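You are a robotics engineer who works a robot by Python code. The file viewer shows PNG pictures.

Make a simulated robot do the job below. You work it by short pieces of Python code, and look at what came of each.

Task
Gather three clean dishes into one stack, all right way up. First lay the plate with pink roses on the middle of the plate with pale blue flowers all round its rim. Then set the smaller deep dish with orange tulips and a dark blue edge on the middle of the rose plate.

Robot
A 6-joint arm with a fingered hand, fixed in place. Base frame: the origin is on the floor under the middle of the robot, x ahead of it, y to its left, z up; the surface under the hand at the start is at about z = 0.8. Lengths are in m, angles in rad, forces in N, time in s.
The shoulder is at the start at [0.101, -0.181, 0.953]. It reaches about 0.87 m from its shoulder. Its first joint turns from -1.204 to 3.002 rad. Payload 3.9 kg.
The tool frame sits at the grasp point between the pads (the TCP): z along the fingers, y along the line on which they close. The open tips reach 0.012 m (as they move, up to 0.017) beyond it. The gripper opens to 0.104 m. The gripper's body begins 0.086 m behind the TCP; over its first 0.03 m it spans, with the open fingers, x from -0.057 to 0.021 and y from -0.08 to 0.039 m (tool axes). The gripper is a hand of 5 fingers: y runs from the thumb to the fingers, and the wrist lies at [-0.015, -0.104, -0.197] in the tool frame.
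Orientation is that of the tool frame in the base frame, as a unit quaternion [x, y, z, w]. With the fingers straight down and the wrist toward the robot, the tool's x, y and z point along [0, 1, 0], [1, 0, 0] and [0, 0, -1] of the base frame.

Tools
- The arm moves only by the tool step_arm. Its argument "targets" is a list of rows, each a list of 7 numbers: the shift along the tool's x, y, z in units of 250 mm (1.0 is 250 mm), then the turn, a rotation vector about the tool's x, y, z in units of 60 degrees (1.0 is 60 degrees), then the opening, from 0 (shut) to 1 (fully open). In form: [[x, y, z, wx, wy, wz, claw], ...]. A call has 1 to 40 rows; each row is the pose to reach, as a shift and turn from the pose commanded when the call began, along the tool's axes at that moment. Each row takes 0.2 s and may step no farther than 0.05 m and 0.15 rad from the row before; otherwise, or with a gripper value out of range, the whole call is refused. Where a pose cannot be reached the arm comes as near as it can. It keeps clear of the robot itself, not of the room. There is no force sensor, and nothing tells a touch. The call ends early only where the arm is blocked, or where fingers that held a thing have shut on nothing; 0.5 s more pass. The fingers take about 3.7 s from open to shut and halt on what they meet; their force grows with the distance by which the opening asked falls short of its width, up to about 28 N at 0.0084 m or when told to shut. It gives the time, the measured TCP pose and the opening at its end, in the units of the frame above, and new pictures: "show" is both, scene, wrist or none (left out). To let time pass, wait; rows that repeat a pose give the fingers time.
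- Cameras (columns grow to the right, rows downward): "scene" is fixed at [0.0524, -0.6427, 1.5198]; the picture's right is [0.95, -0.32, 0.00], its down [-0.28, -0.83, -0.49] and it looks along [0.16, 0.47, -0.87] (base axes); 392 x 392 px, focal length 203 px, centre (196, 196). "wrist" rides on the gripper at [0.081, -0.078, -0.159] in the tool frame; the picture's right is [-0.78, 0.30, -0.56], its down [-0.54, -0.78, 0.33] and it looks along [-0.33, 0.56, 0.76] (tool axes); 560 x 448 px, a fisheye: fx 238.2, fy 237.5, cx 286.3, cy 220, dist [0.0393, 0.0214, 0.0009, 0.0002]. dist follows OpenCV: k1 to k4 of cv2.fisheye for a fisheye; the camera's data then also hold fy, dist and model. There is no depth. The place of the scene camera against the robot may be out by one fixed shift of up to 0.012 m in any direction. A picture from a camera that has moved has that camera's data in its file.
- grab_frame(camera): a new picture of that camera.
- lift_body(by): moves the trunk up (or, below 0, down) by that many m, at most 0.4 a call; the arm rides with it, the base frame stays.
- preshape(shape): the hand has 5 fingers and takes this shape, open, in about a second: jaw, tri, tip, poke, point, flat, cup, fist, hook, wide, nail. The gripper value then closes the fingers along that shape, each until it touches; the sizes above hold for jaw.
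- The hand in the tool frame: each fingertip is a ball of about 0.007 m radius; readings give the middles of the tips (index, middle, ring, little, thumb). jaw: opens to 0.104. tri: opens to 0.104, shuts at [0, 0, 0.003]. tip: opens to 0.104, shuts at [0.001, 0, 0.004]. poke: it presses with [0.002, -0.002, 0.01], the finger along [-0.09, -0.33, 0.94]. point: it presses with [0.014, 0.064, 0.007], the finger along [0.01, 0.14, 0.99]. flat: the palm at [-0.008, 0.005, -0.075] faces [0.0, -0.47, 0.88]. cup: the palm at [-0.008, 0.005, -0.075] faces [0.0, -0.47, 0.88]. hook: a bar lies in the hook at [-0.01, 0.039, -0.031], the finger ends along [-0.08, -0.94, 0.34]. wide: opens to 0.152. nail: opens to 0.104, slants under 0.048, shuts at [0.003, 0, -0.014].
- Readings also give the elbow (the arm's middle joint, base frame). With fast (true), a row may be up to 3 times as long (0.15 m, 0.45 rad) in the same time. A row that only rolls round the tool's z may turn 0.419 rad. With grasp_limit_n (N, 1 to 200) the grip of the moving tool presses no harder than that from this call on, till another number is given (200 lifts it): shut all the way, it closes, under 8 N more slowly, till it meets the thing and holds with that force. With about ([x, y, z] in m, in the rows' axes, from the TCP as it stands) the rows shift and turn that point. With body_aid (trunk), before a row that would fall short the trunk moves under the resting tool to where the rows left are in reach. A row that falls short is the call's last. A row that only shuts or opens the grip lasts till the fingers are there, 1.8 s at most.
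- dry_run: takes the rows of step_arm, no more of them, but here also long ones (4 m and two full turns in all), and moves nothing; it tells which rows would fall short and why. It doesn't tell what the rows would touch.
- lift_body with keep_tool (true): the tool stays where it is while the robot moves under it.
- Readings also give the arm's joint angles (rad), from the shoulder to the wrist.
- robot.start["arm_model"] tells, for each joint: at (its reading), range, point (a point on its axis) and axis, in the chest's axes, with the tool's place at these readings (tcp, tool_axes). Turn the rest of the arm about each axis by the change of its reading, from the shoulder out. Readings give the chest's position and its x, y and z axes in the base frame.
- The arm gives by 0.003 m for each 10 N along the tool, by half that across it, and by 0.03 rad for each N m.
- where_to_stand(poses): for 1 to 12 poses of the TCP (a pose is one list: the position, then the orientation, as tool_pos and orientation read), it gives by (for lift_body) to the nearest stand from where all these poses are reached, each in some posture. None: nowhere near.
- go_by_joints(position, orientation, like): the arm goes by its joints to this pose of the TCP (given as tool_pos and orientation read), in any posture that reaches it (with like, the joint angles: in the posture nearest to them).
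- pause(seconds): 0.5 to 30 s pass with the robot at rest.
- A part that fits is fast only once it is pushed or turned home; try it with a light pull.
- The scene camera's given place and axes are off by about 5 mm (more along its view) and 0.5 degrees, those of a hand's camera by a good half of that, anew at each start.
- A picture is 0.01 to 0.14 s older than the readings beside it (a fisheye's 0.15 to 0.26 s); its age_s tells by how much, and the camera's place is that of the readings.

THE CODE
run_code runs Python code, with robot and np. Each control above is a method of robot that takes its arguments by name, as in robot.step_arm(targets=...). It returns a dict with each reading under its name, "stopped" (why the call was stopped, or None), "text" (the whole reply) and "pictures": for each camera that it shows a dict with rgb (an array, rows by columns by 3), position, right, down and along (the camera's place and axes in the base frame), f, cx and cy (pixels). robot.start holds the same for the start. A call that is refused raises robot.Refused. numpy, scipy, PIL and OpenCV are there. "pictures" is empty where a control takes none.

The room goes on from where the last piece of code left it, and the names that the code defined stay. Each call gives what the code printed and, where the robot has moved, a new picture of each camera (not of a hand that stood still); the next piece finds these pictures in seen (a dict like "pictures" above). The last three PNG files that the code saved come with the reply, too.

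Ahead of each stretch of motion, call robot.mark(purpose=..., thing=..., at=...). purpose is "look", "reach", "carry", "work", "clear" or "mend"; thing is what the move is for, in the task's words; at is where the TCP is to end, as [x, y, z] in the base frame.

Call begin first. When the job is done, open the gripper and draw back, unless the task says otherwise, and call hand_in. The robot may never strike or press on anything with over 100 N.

Request:
begin()

```text
The code runs in /workdir/runs/start0.
t: 0.0
tool_pos: [0.2683, -0.3577, 1.0618]
orientation: [0.707, 0.707, -0.001, 0.0]
width: 0.1038
shape: jaw
fingertips: [[0.0062, 0.0577, 0.0033], [-0.0105, 0.0591, 0.004], [-0.0281, 0.0586, 0.001], [-0.0435, 0.0571, -0.0193], [0.0002, -0.0592, 0.002]]
joint angles: [1.546, 2.075, 0.0, 2.285, 2.285, -1.693, 0.613]
elbow: [-0.0386, -0.4718, 1.039]
trunk travel left (down, up): [-0.086, 0.371]
chest position: [0.0645, -0.0037, 0.9649]
chest axes: [[0.9369, 0.0016, -0.3496], [-0.0004, 1.0, 0.0036], [0.3496, -0.0032, 0.9369]]
at 0 s; pictures: scene, wrist
```

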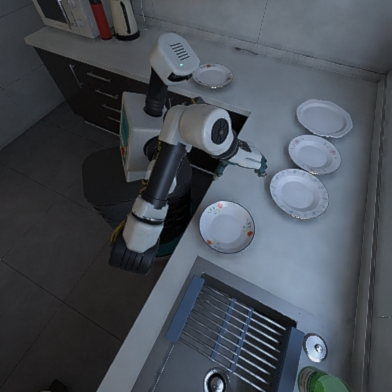

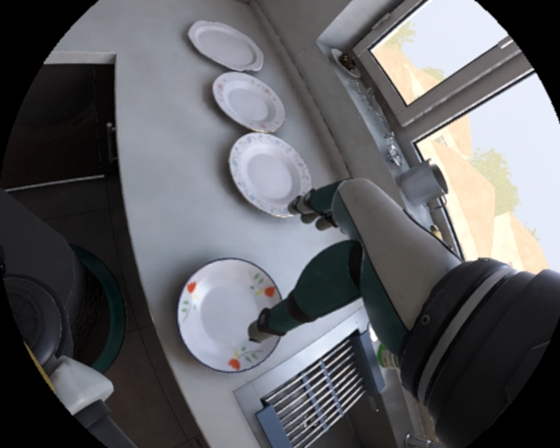

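```python
import cv2, json
from PIL import Image
print(robot.start.keys())
print(robot.start['arm_model'])
P=robot.start['pictures']
for k,v in P.items():
    print(k,{a:b for a,b in v.items() if a!='rgb'})
def crop(img,x0,y0,x1,y1,s,name,gain=1):
    im=cv2.resize(np.clip(img[y0:y1,x0:x1].astype(float)*gain,0,255).astype(np.uint8),None,fx=s,fy=s,interpolation=cv2.INTER_CUBIC)
    Image.fromarray(im).save(name)
crop(P['scene']['rgb'],170,50,370,270,5,'a.png',1.4)
crop(P['wrist']['rgb'],160,10,350,230,5,'b.png',1.2)
crop(P['wrist']['rgb'],160,230,320,390,6,'c.png',1.2)
print([m for m in dir(robot) if not m.startswith('_')])
```

```text
dict_keys(['stopped', 'text', 't', 'tool_pos', 'orientation', 'width', 'shape', 'fingertips', 'joint angles', 'elbow', 'trunk travel left (down, up)', 'chest position', 'chest axes', 'pictures', 'arm_model'])
{'at': [1.54636, 2.07555, 0.0, 2.28394, 2.28429, -1.69279, 0.61226], 'range': [[-1.15192, 2.96706], [-0.40143, 2.56563], [0.0, 0.0], [0.03491, 2.51327], [-2.86234, 2.86234], [-2.00713, 2.00713], [-3.00197, 3.00197]], 'point': [[0.0384, -0.1082, 0.0011], [0.0384, -0.1779, 0.0013], [-0.0097, -0.2647, 0.0027], [-0.1213, -0.4672, 0.0359], [-0.0993, -0.4312, 0.1282], [-0.0114, -0.3631, 0.3123], [0.035, -0.3634, 0.2828]], 'axis': [[-0.0013, -1.0, 0.0034], [-0.0233, -0.0033, -0.9997], [0.0, 0.0, 0.0], [-0.8745, 0.4847, 0.0188], [0.3346, 0.5747, 0.7468], [0.3067, -0.8158, 0.4904], [0.8437, -0.0055, -0.5368]], 'slides': [False, False, False, False, False, False, False], 'tcp': [0.1556, -0.3495, 0.1642], 'tool_axes': [[0.0022, 1.0, -0.0068], [0.9365, 0.0003, 0.3507], [0.3507, -0.0071, -0.9365]]}
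scene {'position': array([ 0.0524, -0.6427,  1.5198]), 'right': array([ 0.9482, -0.3178,  0.    ]), 'down': array([-0.2768, -0.826 , -0.4911]), 'along': array([ 0.156 ,  0.4656, -0.8711]), 'f': 203.0, 'cx': 196.0, 'cy': 196.0, 'age_s': 0.059}
wrist {'position': array([ 0.1904, -0.2769,  1.2193]), 'right': array([ 0.2977, -0.7754,  0.5569]), 'down': array([-0.7767, -0.5358, -0.3309]), 'along': array([ 0.555 , -0.334 , -0.7619]), 'f': 238.2, 'cx': 286.3, 'cy': 220.0, 'fy': 237.5, 'dist': array([0.0393, 0.0214, 0.0009, 0.0002]), 'model': 'fisheye', 'age_s': 0.238}
['Refused', 'start']
at 0 s; pictures: a.png, b.png, c.png
```

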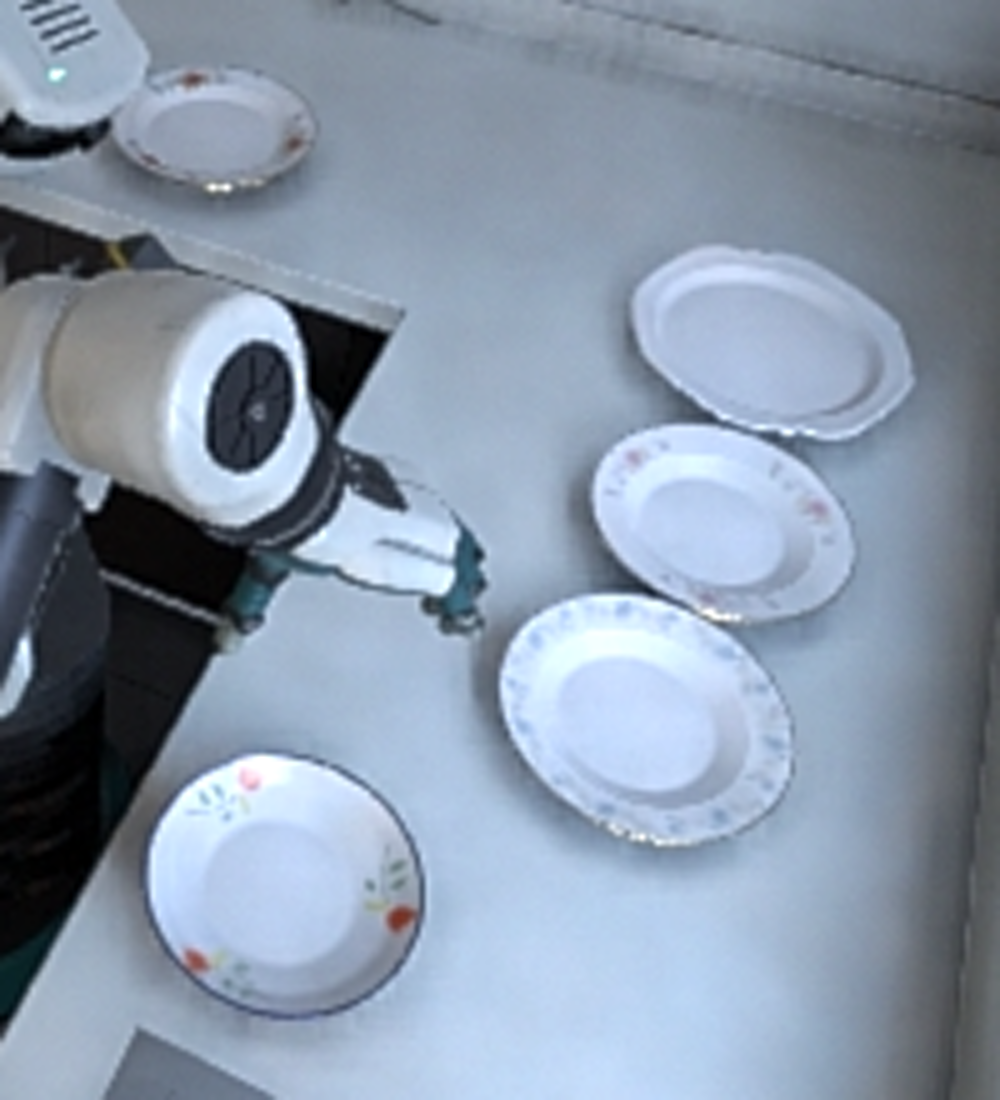

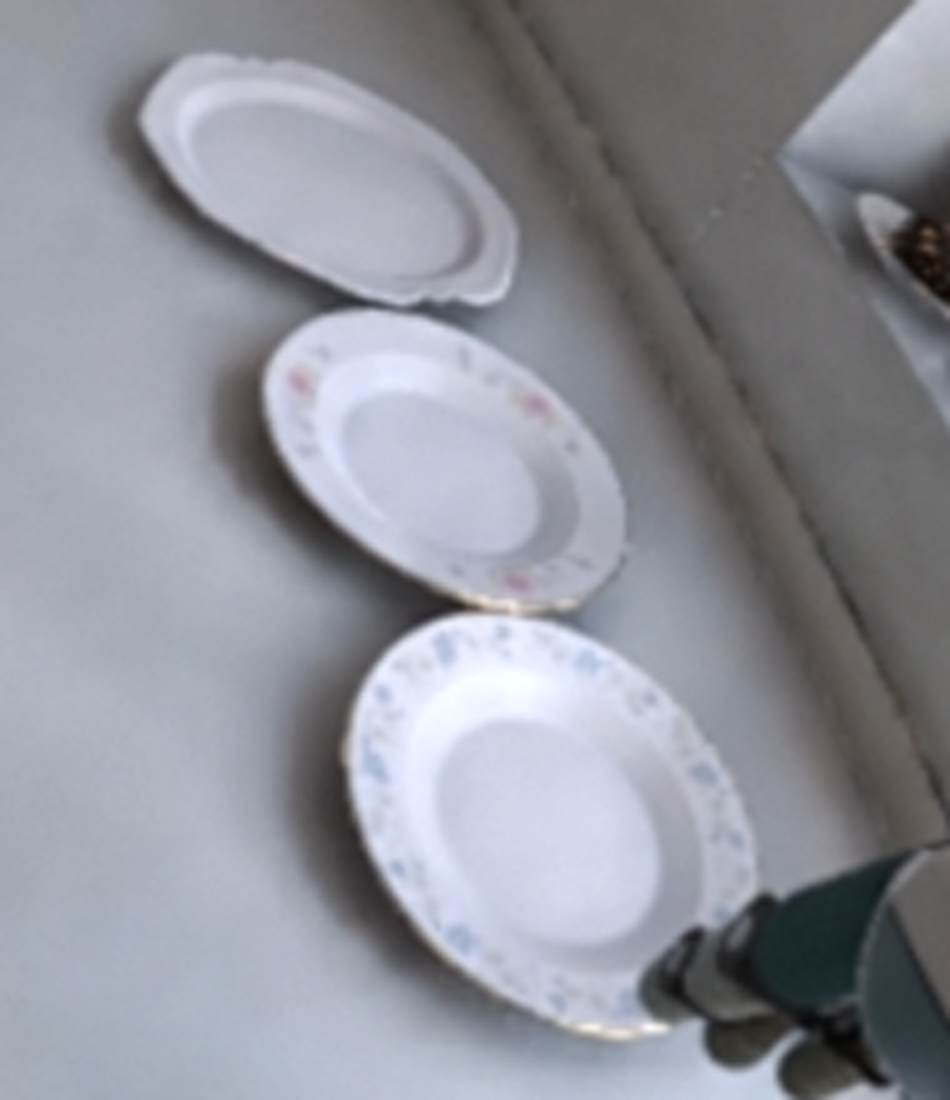

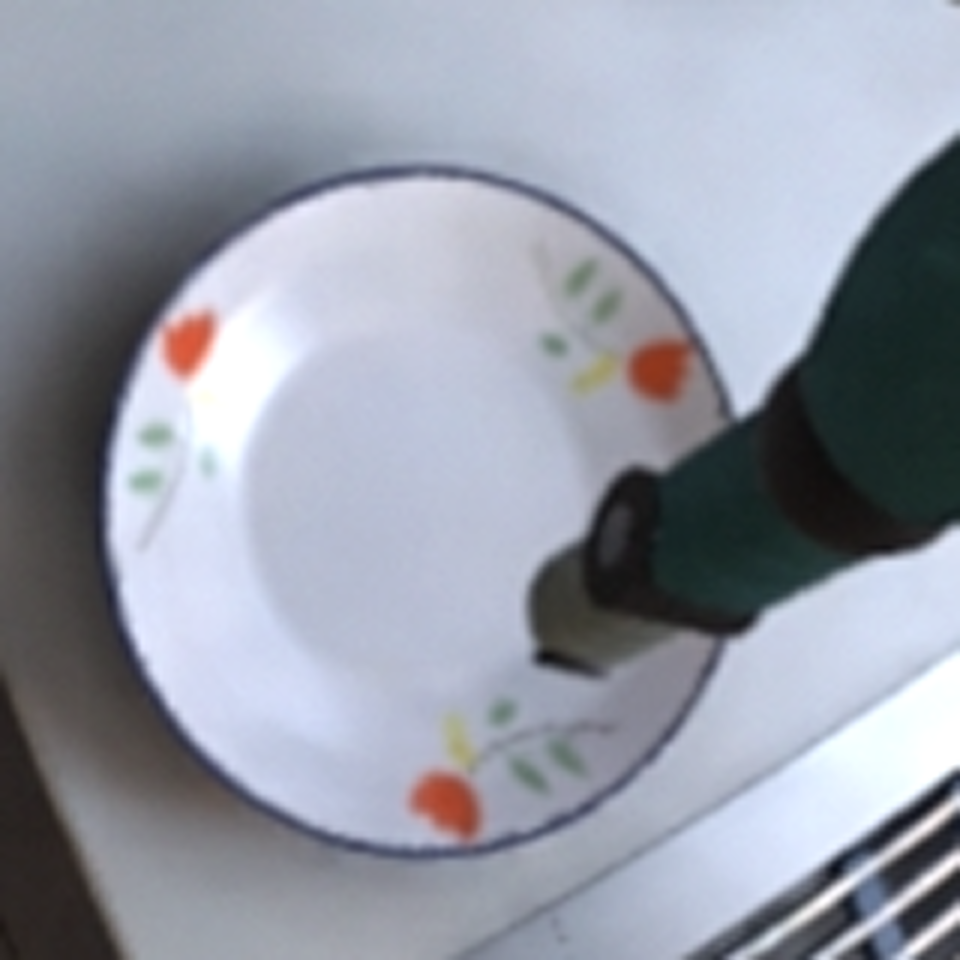

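```python
from scipy.spatial.transform import Rotation as Rot
from scipy.optimize import least_squares
from scipy.ndimage import map_coordinates, gaussian_filter
def avg(cam,n=6):
    fs=[robot.grab_frame(camera=cam)['pictures'][cam] for i in range(n)]
    c=dict(fs[-1]); c['rgb']=np.mean([f['rgb'].astype(float) for f in fs],0); return c
def proj(c,X):
    X=np.atleast_2d(X)-c['position']
    x=X@c['right'];y=X@c['down'];z=X@c['along']
    if 'dist' in c:
        r=np.hypot(x,y)+1e-12;th=np.arctan2(r,z);k=c['dist']
        td=th*(1+k[0]*th**2+k[1]*th**4+k[2]*th**6+k[3]*th**8)
        return np.c_[c['cx']+c['f']*td*x/r,c['cy']+c['fy']*td*y/r]
    return np.c_[c['cx']+c['f']*x/z,c['cy']+c['f']*y/z]
def ray(c,uv):
    uv=np.atleast_2d(uv).astype(float)
    x=(uv[:,0]-c['cx'])/c['f'];y=(uv[:,1]-c['cy'])/c.get('fy',c['f'])
    if 'dist' in c:
        td=np.hypot(x,y)+1e-12;th=td.copy();k=c['dist']
        for i in range(40): th=td/(1+k[0]*th**2+k[1]*th**4+k[2]*th**6+k[3]*th**8)
        d=np.c_[np.sin(th)*x/td,np.sin(th)*y/td,np.cos(th)]
    else:
        d=np.c_[x,y,np.ones_like(x)]
    d=d@np.array([c['right'],c['down'],c['along']])
    return d/np.linalg.norm(d,axis=1)[:,None]
def onz(c,uv,z):
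    d=ray(c,uv);return c['position']+d*((z-c['position'][2])/d[:,2])[:,None]
def tri(cs,uvs):
    A=np.zeros((3,3));b=np.zeros(3)
    for c,uv in zip(cs,uvs):
        d=ray(c,uv)[0];M=np.eye(3)-np.outer(d,d);A+=M;b+=M@c['position']
    X=np.linalg.solve(A,b)
    return X,[np.round(proj(c,X)[0]-uv,1) for c,uv in zip(cs,uvs)]
S0=avg('scene');W0=avg('wrist')
print(robot.grab_frame(camera='scene')['text'])
np.set_printoptions(precision=4,suppress=True,linewidth=150)
def un(x,y,x0,y0,s): return np.array([x0+(x+.5)/s-.5,y0+(y+.5)/s-.5])
for a,b in [((248,778),(190,343)),((400,918),(660,371)),((196,961),(447,803))]:
    print(tri([S0,W0],[un(*a,170,50,5),un(*b,160,230,6)]))
for a,b in [((635,459),(298,381)),((815,511),(537,405)),((708,602),(517,581))]:
    print(tri([S0,W0],[un(*a,170,50,5),un(*b,160,10,5)]))
print(tri([S0,W0],[un(404,312,170,50,5),np.array([116,53])]))
print(tri([S0,W0],[un(139,1028,170,50,5),np.array([234,391])]))
crop(S0['rgb'],255,115,355,235,9,'a.png',1.4)
crop(S0['rgb'],180,50,250,100,12,'b.png',1.6)
crop(W0['rgb'],0,0,560,448,2,'c.png',1.2)
```

```text
taken
(array([ 0.2555, -0.3354,  0.8181]), [array([ 1.3, -0.3]), array([-1.9,  2.4])])
(array([ 0.317 , -0.4739,  0.8159]), [array([ 1. , -0.4]), array([-1.1,  1.7])])
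(array([ 0.1672, -0.4578,  0.8148]), [array([ 1.4, -0.1]), array([-1.7,  2.2])])
(array([ 0.7228, -0.135 ,  0.8133]), [array([ 0.1, -0.2]), array([-0.1,  0.3])])
(array([ 0.846 , -0.2413,  0.8121]), [array([ 0.2, -0.4]), array([-0.1,  0.6])])
(array([ 0.698 , -0.2965,  0.8084]), [array([ 0.4, -0.6]), array([-0.3,  1. ])])
(array([0.6017, 0.1134, 0.8198]), [array([-0. ,  0.1]), array([-0. , -0.2])])
(array([ 0.1166, -0.4855,  0.7947]), [array([1.7, 0. ]), array([-2. ,  2.6])])
at 0 s; pictures: a.png, b.png, c.png
```

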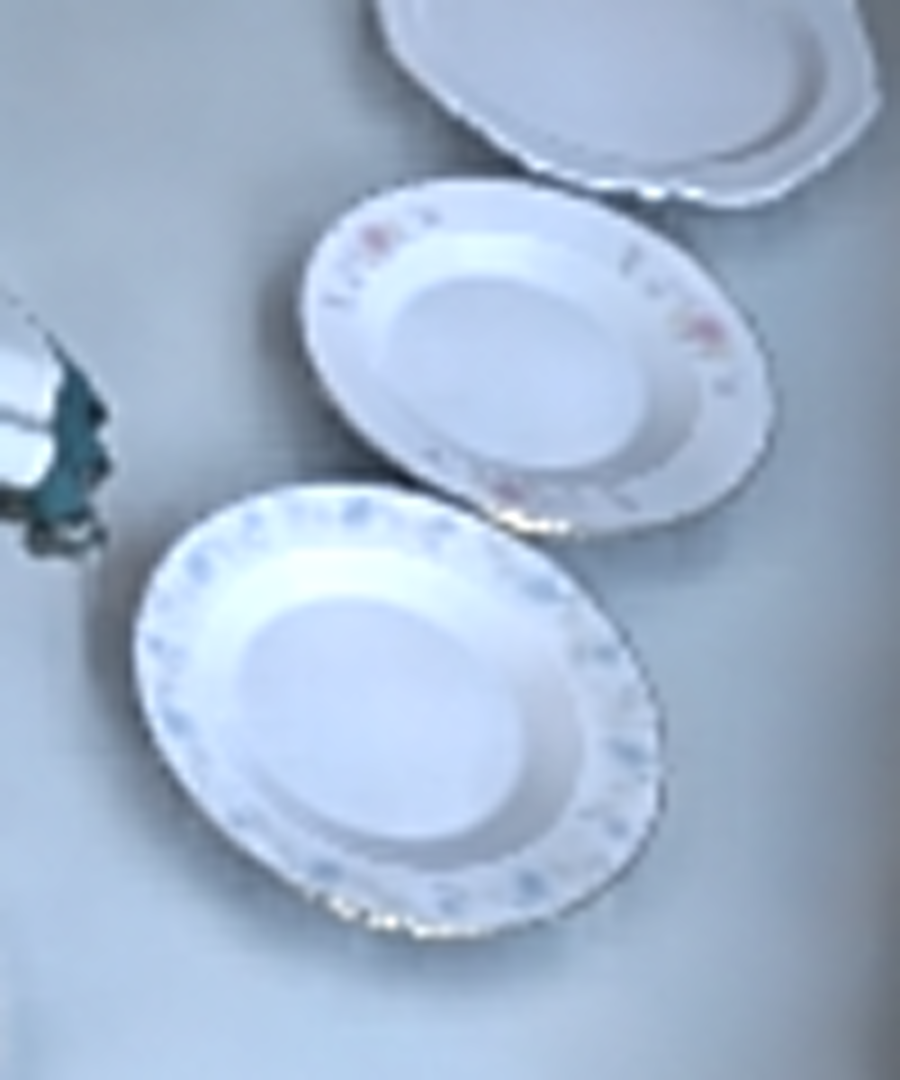

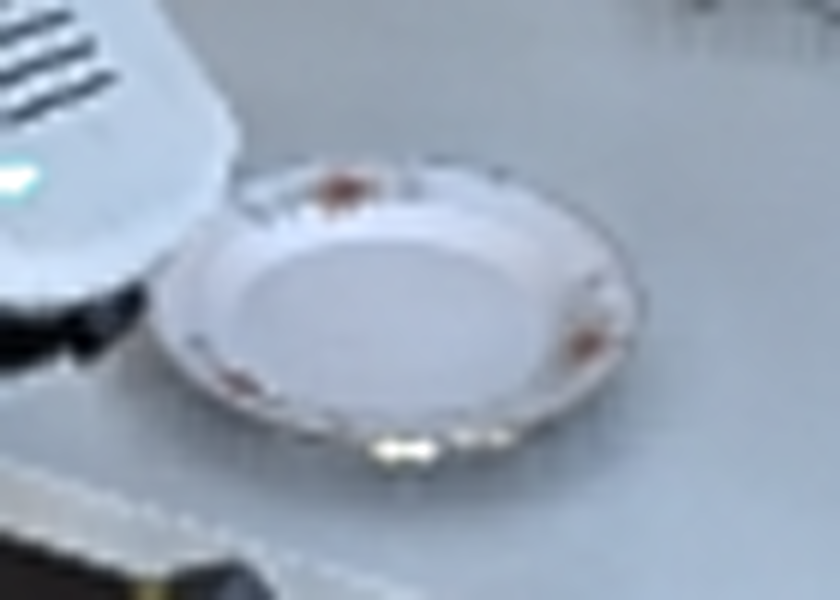

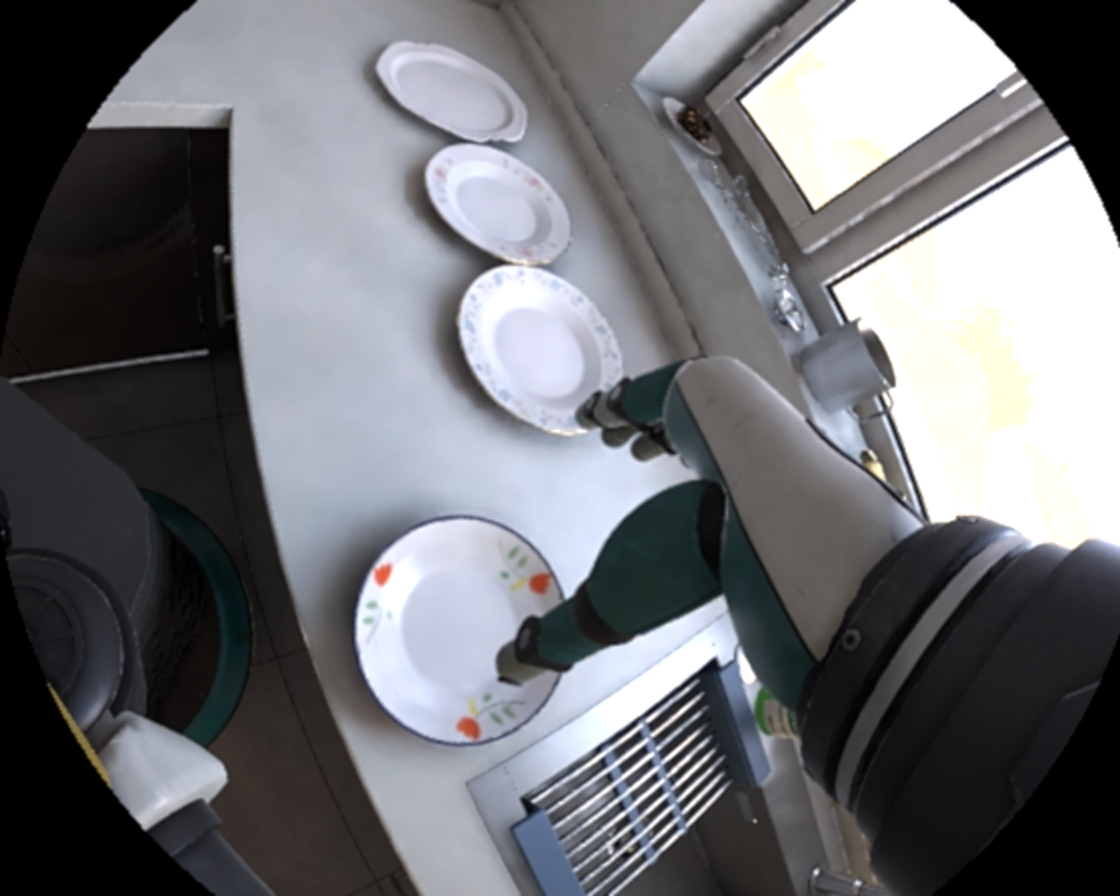

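```python
def circ(p,a): return np.c_[p[0]+p[3]*np.cos(a),p[1]+p[3]*np.sin(a),np.full(len(a),p[2])]
def topdown(c,cx,cy,z,half,n=800,gain=1):
    g=np.linspace(half,-half,n);X,Y=np.meshgrid(cx+g,cy+g,indexing='ij')
    uv=proj(c,np.c_[X.ravel(),Y.ravel(),np.full(n*n,z)]).astype(np.float32)
    im=cv2.remap(c['rgb'].astype(np.float32),uv[:,0].reshape(n,n),uv[:,1].reshape(n,n),cv2.INTER_CUBIC)
    return np.clip(im*gain,0,255).astype(np.uint8)
def fitc(XY):
    A=np.c_[2*XY[:,0],2*XY[:,1],np.ones(len(XY))];s=np.linalg.lstsq(A,(XY[:,:2]**2).sum(1),rcond=None)[0]
    r=np.sqrt(s[2]+s[0]**2+s[1]**2);return np.array([s[0],s[1],r,np.std(np.hypot(XY[:,0]-s[0],XY[:,1]-s[1]))])
def U(l,*a): return np.array([un(x,y,*a) for x,y in l])
pts={
'rose':(U([(300,305),(330,228),(400,187),(480,177),(600,200),(700,270),(760,350),(777,415),(750,485),(680,527),(600,538),(420,478),(340,405)],255,115,9),
        U([(263,390),(290,335),(360,308),(450,325),(540,380),(605,455),(628,525),(600,590),(520,612),(420,580),(330,515),(280,450)],160,10,5)),
'blue':(U([(133,655),(165,565),(240,505),(340,482),(450,502),(560,565),(640,670),(667,770),(630,865),(540,925),(440,938),(300,890),(190,795)],255,115,9),
        U([(346,750),(370,675),(420,628),(490,612),(590,635),(680,705),(740,800),(758,880),(615,1038),(520,1010),(430,940),(370,850)],160,10,5)),
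'tulip':(U([(144,875),(175,795),(270,751),(350,780),(405,835),(425,895),(395,980),(300,1018),(220,998),(165,945)],170,50,5),
        U([(102,510),(150,335),(260,220),(420,167),(580,210),(690,330),(690,700),(570,820),(430,857),(270,812),(150,685)],160,230,6)),
'rose_in':(U([(380,345),(410,295),(480,275),(570,295),(630,350),(645,400),(620,450),(550,470),(470,450),(405,400)],255,115,9),
        U([(342,440),(365,403),(410,391),(470,410),(520,455),(540,505),(520,545),(480,555),(420,538),(365,490)],160,10,5)),
'blue_in':(U([(238,690),(270,625),(345,597),(440,620),(505,685),(524,750),(495,815),(420,842),(330,820),(265,760)],255,115,9),
        U([(436,805),(460,745),(520,718),(590,740),(640,795),(659,860),(635,925),(580,946),(510,925),(458,870)],160,10,5)),
'tulip_in':(U([(205,885),(225,840),(275,820),(330,840),(358,890),(340,945),(285,966),(230,940)],170,50,5),
        U([(243,510),(280,395),(350,342),(420,330),(510,355),(580,430),(430,688),(340,665),(275,600)],160,230,6)),
}
for k,(s,w) in pts.items():
    print(k)
    for z in [0.79,0.80,0.81,0.82,0.83,0.84,0.85]:
        print(z,fitc(onz(S0,s,z)),fitc(onz(W0,w,z)))
Image.fromarray(topdown(S0,0.5,-0.25,0.82,0.6,1000,1.4)).save('a.png')
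Image.fromarray(topdown(W0,0.5,-0.25,0.82,0.6,1000,1.1)).save('b.png')
```

```text
rose
0.79 [ 0.7809 -0.2085  0.12    0.0022] [ 0.7932 -0.2206  0.121   0.0015]
0.8 [ 0.7709 -0.2144  0.1184  0.0022] [ 0.7791 -0.2219  0.1182  0.0015]
0.81 [ 0.7609 -0.2204  0.1167  0.0022] [ 0.7651 -0.2232  0.1153  0.0015]
0.82 [ 0.751  -0.2263  0.1151  0.0021] [ 0.7511 -0.2245  0.1125  0.0014]
0.83 [ 0.741  -0.2323  0.1134  0.0021] [ 0.737  -0.2258  0.1097  0.0014]
0.84 [ 0.731  -0.2382  0.1118  0.0021] [ 0.723  -0.2271  0.1069  0.0013]
0.85 [ 0.721  -0.2442  0.1102  0.002 ] [ 0.7089 -0.2284  0.1041  0.0013]
blue
0.79 [ 0.5964 -0.369   0.1203  0.0015] [ 0.6077 -0.3851  0.1222  0.0012]
0.8 [ 0.589  -0.3727  0.1186  0.0015] [ 0.5979 -0.3826  0.1193  0.0012]
0.81 [ 0.5815 -0.3765  0.117   0.0015] [ 0.5882 -0.3801  0.1165  0.0012]
0.82 [ 0.5741 -0.3802  0.1153  0.0015] [ 0.5785 -0.3776  0.1136  0.0011]
0.83 [ 0.5666 -0.384   0.1137  0.0015] [ 0.5688 -0.375   0.1108  0.0011]
0.84 [ 0.5591 -0.3877  0.112   0.0014] [ 0.5591 -0.3725  0.1079  0.0011]
0.85 [ 0.5517 -0.3915  0.1104  0.0014] [ 0.5493 -0.37    0.1051  0.0011]
tulip
0.79 [ 0.2518 -0.4104  0.1064  0.0021] [ 0.257  -0.4367  0.1085  0.001 ]
0.8 [ 0.2491 -0.4136  0.1049  0.002 ] [ 0.2554 -0.433   0.106   0.001 ]
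0.81 [ 0.2464 -0.4168  0.1034  0.002 ] [ 0.2539 -0.4292  0.1034  0.001 ]
0.82 [ 0.2436 -0.4199  0.102   0.002 ] [ 0.2523 -0.4255  0.1009  0.0009]
0.83 [ 0.2409 -0.4231  0.1005  0.002 ] [ 0.2508 -0.4218  0.0984  0.0009]
0.84 [ 0.2382 -0.4263  0.0991  0.0019] [ 0.2492 -0.4181  0.0958  0.0009]
0.85 [ 0.2354 -0.4295  0.0976  0.0019] [ 0.2477 -0.4144  0.0933  0.0009]
rose_in
0.79 [ 0.7617 -0.2183  0.0654  0.0009] [ 0.7686 -0.2242  0.0641  0.0012]
0.8 [ 0.752  -0.2241  0.0645  0.0009] [ 0.7551 -0.2255  0.0626  0.0012]
0.81 [ 0.7423 -0.2299  0.0636  0.0008] [ 0.7416 -0.2267  0.0612  0.0011]
0.82 [ 0.7325 -0.2357  0.0627  0.0008] [ 0.7282 -0.2279  0.0597  0.0011]
0.83 [ 0.7228 -0.2415  0.0618  0.0008] [ 0.7147 -0.2291  0.0582  0.0011]
0.84 [ 0.7131 -0.2473  0.0609  0.0008] [ 0.7012 -0.2304  0.0567  0.0011]
0.85 [ 0.7034 -0.2532  0.06    0.0008] [ 0.6878 -0.2316  0.0552  0.001 ]
blue_in
0.79 [ 0.5833 -0.3764  0.0645  0.0009] [ 0.5891 -0.3814  0.0647  0.0014]
0.8 [ 0.576  -0.3801  0.0636  0.0008] [ 0.5798 -0.3789  0.0631  0.0014]
0.81 [ 0.5688 -0.3837  0.0627  0.0008] [ 0.5706 -0.3765  0.0616  0.0013]
0.82 [ 0.5615 -0.3874  0.0618  0.0008] [ 0.5613 -0.3741  0.0601  0.0013]
0.83 [ 0.5542 -0.391   0.0609  0.0008] [ 0.552  -0.3716  0.0586  0.0013]
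0.84 [ 0.5469 -0.3947  0.06    0.0008] [ 0.5427 -0.3692  0.0571  0.0012]
0.85 [ 0.5397 -0.3983  0.0592  0.0008] [ 0.5334 -0.3668  0.0556  0.0012]
tulip_in
0.79 [ 0.2472 -0.4193  0.058   0.0006] [ 0.254  -0.4289  0.057   0.0011]
0.8 [ 0.2446 -0.4224  0.0572  0.0005] [ 0.2526 -0.4254  0.0557  0.001 ]
0.81 [ 0.2419 -0.4254  0.0564  0.0005] [ 0.2511 -0.4218  0.0544  0.001 ]
0.82 [ 0.2392 -0.4285  0.0556  0.0005] [ 0.2496 -0.4183  0.053   0.001 ]
0.83 [ 0.2366 -0.4315  0.0548  0.0005] [ 0.2481 -0.4147  0.0517  0.001 ]
0.84 [ 0.2339 -0.4346  0.054   0.0005] [ 0.2466 -0.4112  0.0504  0.0009]
0.85 [ 0.2312 -0.4377  0.0532  0.0005] [ 0.2452 -0.4077  0.0491  0.0009]
at 0 s; pictures: a.png, b.png
```

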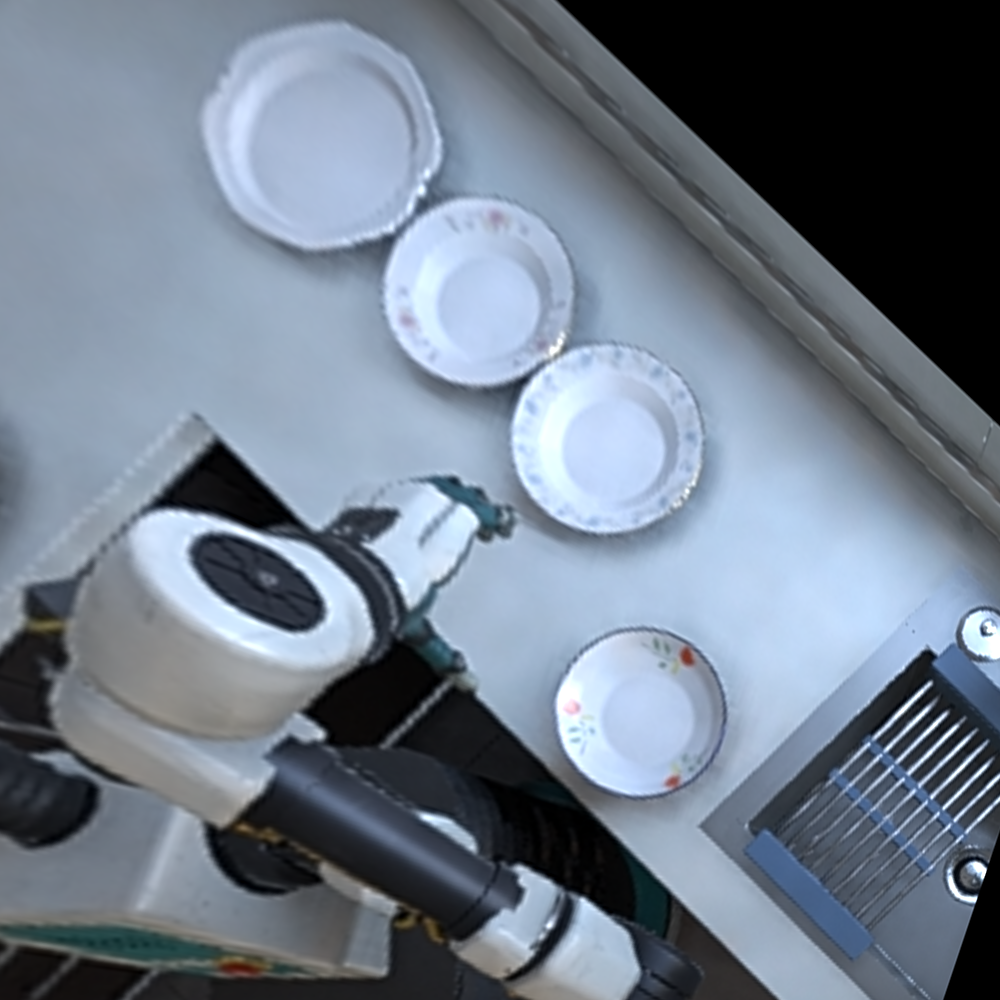

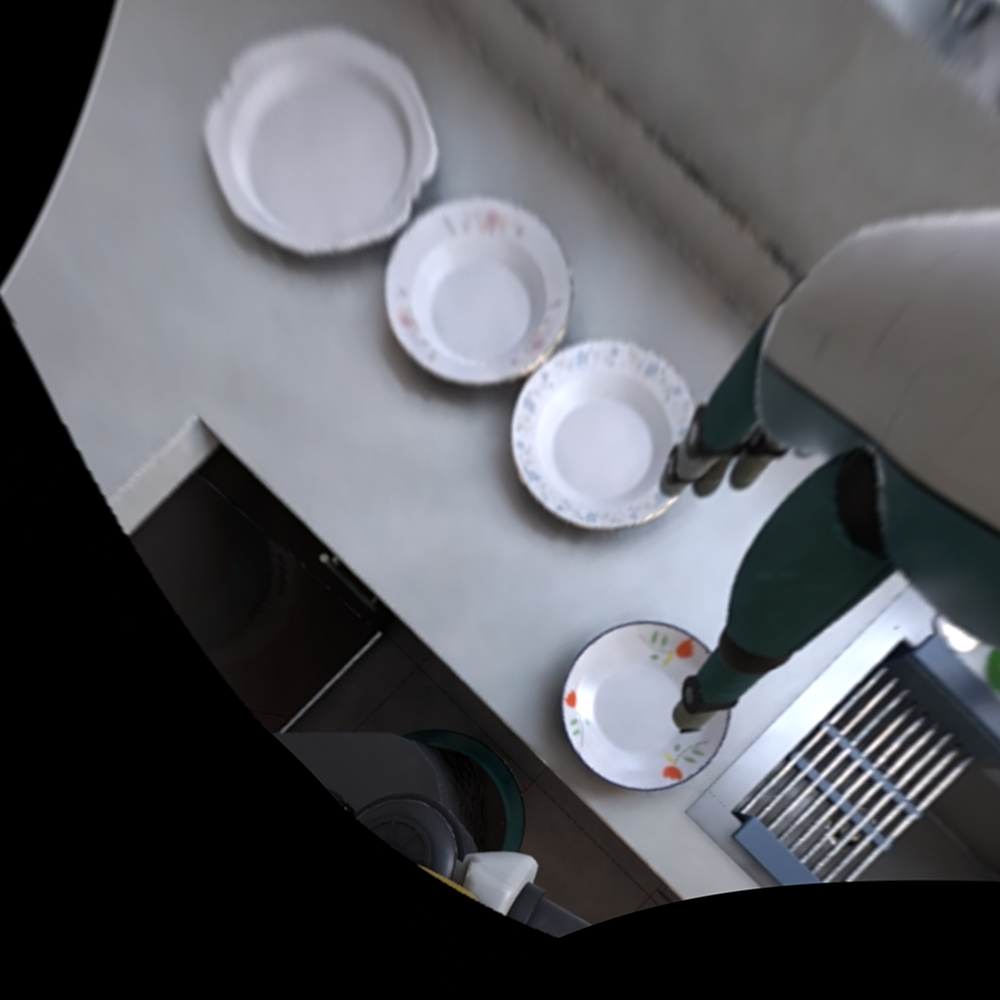

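```python
st=robot.start
R0=Rot.from_quat(st['orientation']).as_matrix();p0=np.array(st['tool_pos'])
def sideview(c,p,R,x,name,n=900,y0=-0.11,y1=0.09,z0=-0.17,z1=0.03,gain=1.8):
    Y,Z=np.meshgrid(np.linspace(y0,y1,n),np.linspace(z0,z1,n))
    X=np.c_[np.full(n*n,x),Y.ravel(),Z.ravel()]@R.T+p
    uv=proj(c,X).astype(np.float32)
    im=cv2.remap(c['rgb'].astype(np.float32),uv[:,0].reshape(n,n),uv[:,1].reshape(n,n),cv2.INTER_CUBIC)
    im=(255*np.clip(im/255,0,1)**(1/gain)).astype(np.uint8).copy()
    for y in np.arange(-0.2,0.2,0.02):
        u=int((y-y0)/(y1-y0)*(n-1));cv2.line(im,(u,0),(u,n),(255,255,0),1);cv2.putText(im,'%.2f'%y,(u+2,12),0,0.4,(255,0,0))
    for z in np.arange(-0.2,0.3,0.02):
        v=int((z-z0)/(z1-z0)*(n-1));cv2.line(im,(0,v),(n,v),(255,255,0),1);cv2.putText(im,'%.2f'%z,(2,v-2),0,0.4,(255,0,0))
    Image.fromarray(im).save(name)
sideview(W0,p0,R0,0.006,'a.png')
def overlay(c,Xs,box,s,name,gam=1.4,cols=None):
    x0,y0,x1,y1=box
    im=cv2.resize((255*np.clip(c['rgb'][y0:y1,x0:x1]/255.,0,1)**(1/gam)).astype(np.uint8),None,fx=s,fy=s,interpolation=cv2.INTER_CUBIC)
    cols=cols or [(255,0,0),(0,200,0),(0,0,255),(255,0,255),(255,160,0),(0,200,200)]
    for i,X in enumerate(Xs):
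        for u,v in proj(c,X):
            cv2.circle(im,(int(round((u-x0+.5)*s-.5)),int(round((v-y0+.5)*s-.5))),2,cols[i%len(cols)],-1)
    Image.fromarray(im).save(name)
tips=np.array(st['fingertips'])@R0.T+p0
overlay(W0,[tips],(230,160,420,360),5,'b.png',1.8)
overlay(S0,[tips,np.array([[-0.015,-0.104,-0.197],[0.081,-0.078,-0.159]])@R0.T+p0,np.array([st['elbow']])],(110,90,290,280),5,'c.png',1.8)
```

```text
at 0 s; pictures: a.png, b.png, c.png
```

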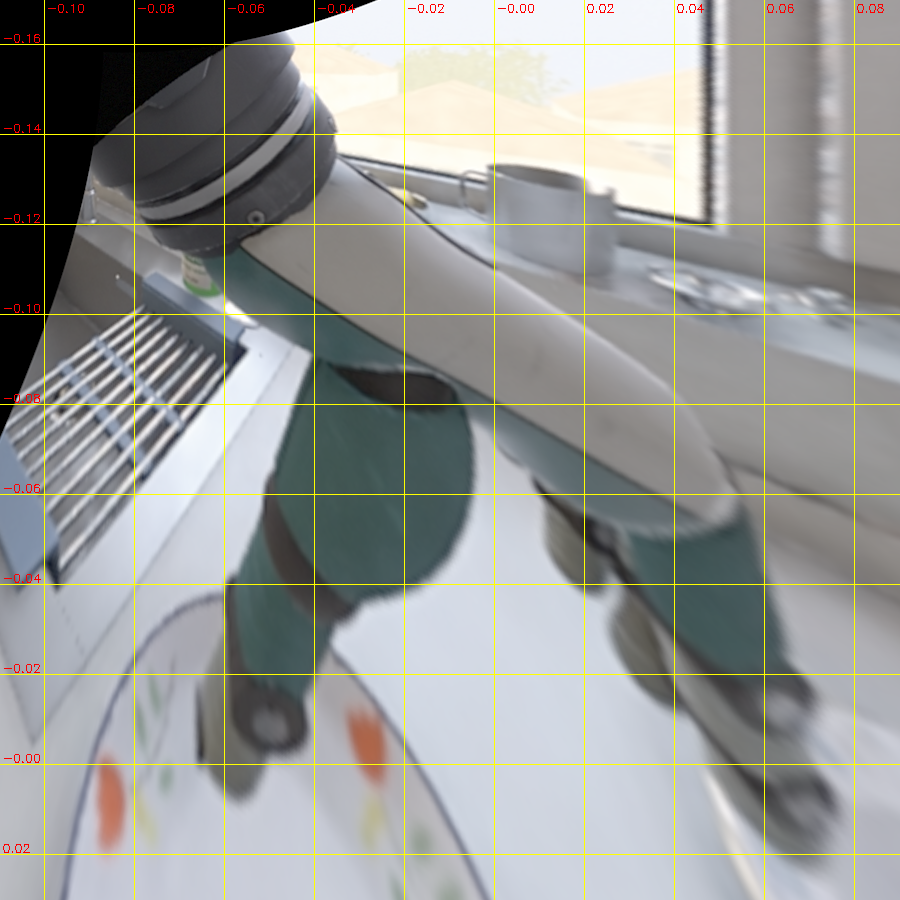

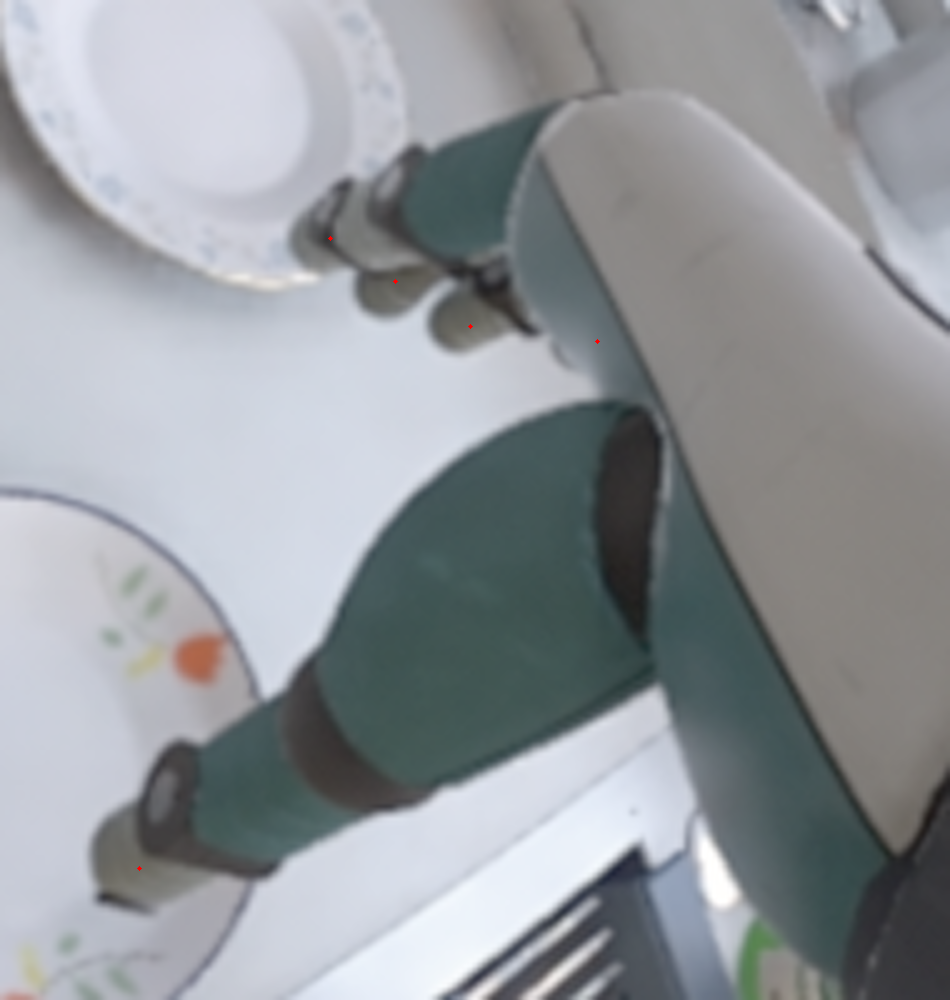

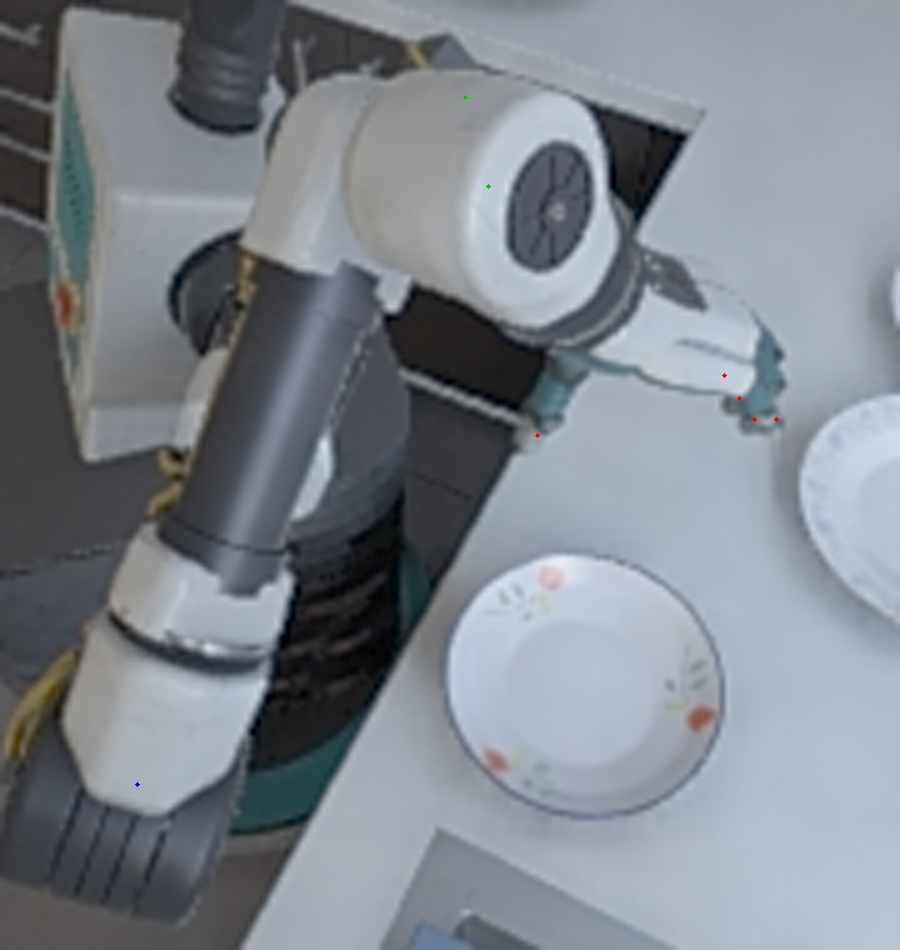

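```python
am=st['arm_model']
q0=np.array(am['at']);AP=np.array(am['point']);AX=np.array(am['axis']);RNG=np.array(am['range'])
J=[0,1,3,4,5,6]
def orth(R):
    u,s,v=np.linalg.svd(R);return u@v
def fk(q,rd):
    C=orth(np.array(rd['chest axes']).T);c=np.array(rd['chest position'])
    R=np.eye(3);t=np.zeros(3);ps=[]
    for i in J:
        ps.append(c+C@(R@AP[i]+t))
        r=Rot.from_rotvec(AX[i]/np.linalg.norm(AX[i])*(q[i]-q0[i])).as_matrix()
        t=t+R@(AP[i]-r@AP[i]);R=R@r
    return c+C@(R@np.array(am['tcp'])+t),C@R@orth(np.array(am['tool_axes']).T),np.array(ps)
def ik(p,R,qi,rd):
    def f(x):
        q=np.zeros(7);q[J]=x;pp,RR,_=fk(q,rd)
        return np.r_[pp-p,0.2*Rot.from_matrix(RR@R.T).as_rotvec()]
    s=least_squares(f,np.clip(np.array(qi)[J],RNG[J,0]+1e-3,RNG[J,1]-1e-3),bounds=(RNG[J,0],RNG[J,1]),max_nfev=60)
    q=np.zeros(7);q[J]=s.x;return q,np.linalg.norm(s.fun)
print(fk(q0,st))
def RB(psi,th,roll=0):
    psi,th=np.radians([psi,th])
    z=np.array([np.cos(psi)*np.cos(th),np.sin(psi)*np.cos(th),-np.sin(th)])
    x=np.array([np.sin(psi),-np.cos(psi),0]);y=np.cross(z,x)
    return Rot.from_rotvec(np.array([np.cos(psi),np.sin(psi),0])*np.radians(roll)).as_matrix()@np.c_[x,y,z]
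def hd(psi): return np.array([np.cos(np.radians(psi)),np.sin(np.radians(psi)),0])
rng=np.random.default_rng(0)
def allik(p,R,rd,n=8):
    out=[]
    for k in range(n):
        qi=q0.copy()
        if k: qi=np.array([rng.uniform(0,2),rng.uniform(0.3,2),0,rng.uniform(.5,2.3),rng.uniform(-2.8,2.8),rng.uniform(-2,2),rng.uniform(-3,3)])
        q,e=ik(p,R,qi,rd)
        if e<1e-3 and not any(np.abs(q-o).max()<0.05 for o in out): out.append(q)
    return out
import time;t0=time.time()
for name,c,r,psis,th in [('rose',[0.751,-0.225,0.82],0.095,[-70,-45,-20],22),('blue',[0.577,-0.379,0.85],0.095,[-70,-45,-20,30,80,130],0),('tulip',[0.25,-0.423,0.82],0.085,[-140,-100,0,45,90,135,180],35)]:
    for psi in psis:
        p=np.array(c)-r*hd(psi)
        for q in allik(p,RB(psi,th),st):
            ps=fk(q,st)[2]
            print(name,psi,q.round(2),'elbow',ps[2].round(2),'w',ps[4].round(2),ps[5].round(2))
print(time.time()-t0)
```

```text
(array([ 0.2678, -0.3535,  1.0631]), array([[-0.0007,  1.    ,  0.0012],
       [ 1.    ,  0.0007, -0.0035],
       [-0.0035,  0.0012, -1.    ]]), array([[ 0.1009, -0.1118,  0.9521],
       [ 0.101 , -0.1815,  0.9521],
       [-0.0364, -0.4712,  1.0393],
       [ 0.0165, -0.4355,  1.1182],
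       [ 0.1631, -0.3678,  1.2602],
       [ 0.1963, -0.368 ,  1.2163]]))
rose -70 [ 1.58 -0.25  0.    0.95  2.44  2.    1.1 ] elbow [ 0.41 -0.1   0.87] w [0.68 0.   0.99] [ 0.69 -0.02  0.94]
rose -20 [ 1.15 -0.37  0.    1.72 -0.58 -1.98 -2.98] elbow [ 0.34 -0.06  0.76] w [ 0.53 -0.13  0.99] [ 0.56 -0.14  0.94]
blue -70 [ 0.94 -0.29  0.    2.19  1.86  1.9   0.32] elbow [ 0.3  -0.09  0.7 ] w [ 0.49 -0.1   0.95] [ 0.51 -0.14  0.92]
blue -20 [ 0.16  2.57  0.    2.5  -2.44  0.81  2.25] elbow [ 0.18 -0.36  1.22] w [ 0.31 -0.27  0.95] [ 0.35 -0.28  0.92]
blue 80 [-0.91  2.34  0.    0.29 -2.55 -1.98  1.13] elbow [ 0.33 -0.42  0.99] w [ 0.51 -0.66  0.95] [ 0.52 -0.62  0.92]
blue 80 [-0.82  2.14  0.    0.59  0.36  1.83 -2.27] elbow [ 0.28 -0.46  0.99] w [ 0.51 -0.66  0.95] [ 0.52 -0.62  0.92]
tulip -140 [ 0.26  2.39  0.    2.41  2.12 -1.23 -0.  ] elbow [ 0.15 -0.41  1.19] w [ 0.4  -0.31  1.02] [ 0.39 -0.33  0.97]
tulip -140 [ 0.21  2.13  0.    2.03 -1.2   1.5   2.88] elbow [ 0.16 -0.46  1.12] w [ 0.4  -0.31  1.02] [ 0.39 -0.33  0.97]
tulip -100 [ 0.43  2.1   0.    2.45 -1.33  1.48  2.57] elbow [ 0.12 -0.47  1.12] w [ 0.3  -0.24  1.02] [ 0.29 -0.26  0.97]
tulip 180 [ 0.38  1.9   0.    2.07  2.01 -1.72  0.47] elbow [ 0.13 -0.5   1.06] w [ 0.44 -0.44  1.02] [ 0.42 -0.44  0.97]
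7.192780017852783
at 0 s; pictures: none, as the robot has not moved
```

```python
def pose(p,R): return [float(v) for v in list(p)+list(Rot.from_matrix(R).as_quat())]
ROSE=np.array([0.751,-0.225,0.82]);BLUE=np.array([0.577,-0.379,0.82]);TUL=np.array([0.25,-0.423,0.82])
up=np.array([0,0,1.])
for psi in [-75,-60,-45,-30,-15,0]:
    r=robot.where_to_stand(poses=[pose(ROSE-0.095*hd(psi),RB(psi,25)),pose(ROSE-0.095*hd(psi)+0.1*up,RB(psi,-5)),pose(BLUE-0.095*hd(psi)+0.1*up,RB(psi,-5)),pose(BLUE-0.095*hd(psi)+0.03*up,RB(psi,0)),pose(BLUE-0.16*hd(psi)+0.02*up,RB(psi,20))])
    print(psi,r['text'])
for psi in [-160,-130,-100,-70,-45,-20,0,45,90,135,180]:
    r=robot.where_to_stand(poses=[pose(TUL-0.085*hd(psi),RB(psi,35)),pose(TUL-0.13*hd(psi),RB(psi,35)),pose(TUL-0.085*hd(psi)+0.08*up,RB(psi,15))])
    r2=robot.where_to_stand(poses=[pose(BLUE-0.085*hd(psi)+0.04*up,RB(psi,20)),pose(BLUE-0.085*hd(psi)+0.1*up,RB(psi,15))])
    print(psi,r['text'],'|',r2['text'])
```

```text
-75 by: None
-60 by: None
-45 by: None
-30 by: None
-15 by: 0.3
0 by: None
-160 by: 0.0 | by: None
-130 by: None | by: None
-100 by: None | by: None
-70 by: None | by: 0.1
-45 by: 0.3 | by: 0.1
-20 by: None | by: 0.0
0 by: None | by: 0.2
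45 by: None | by: 0.1
90 by: 0.3 | by: None
135 by: None | by: None
180 by: 0.0 | by: None
at 0 s; pictures: scene, wrist
```

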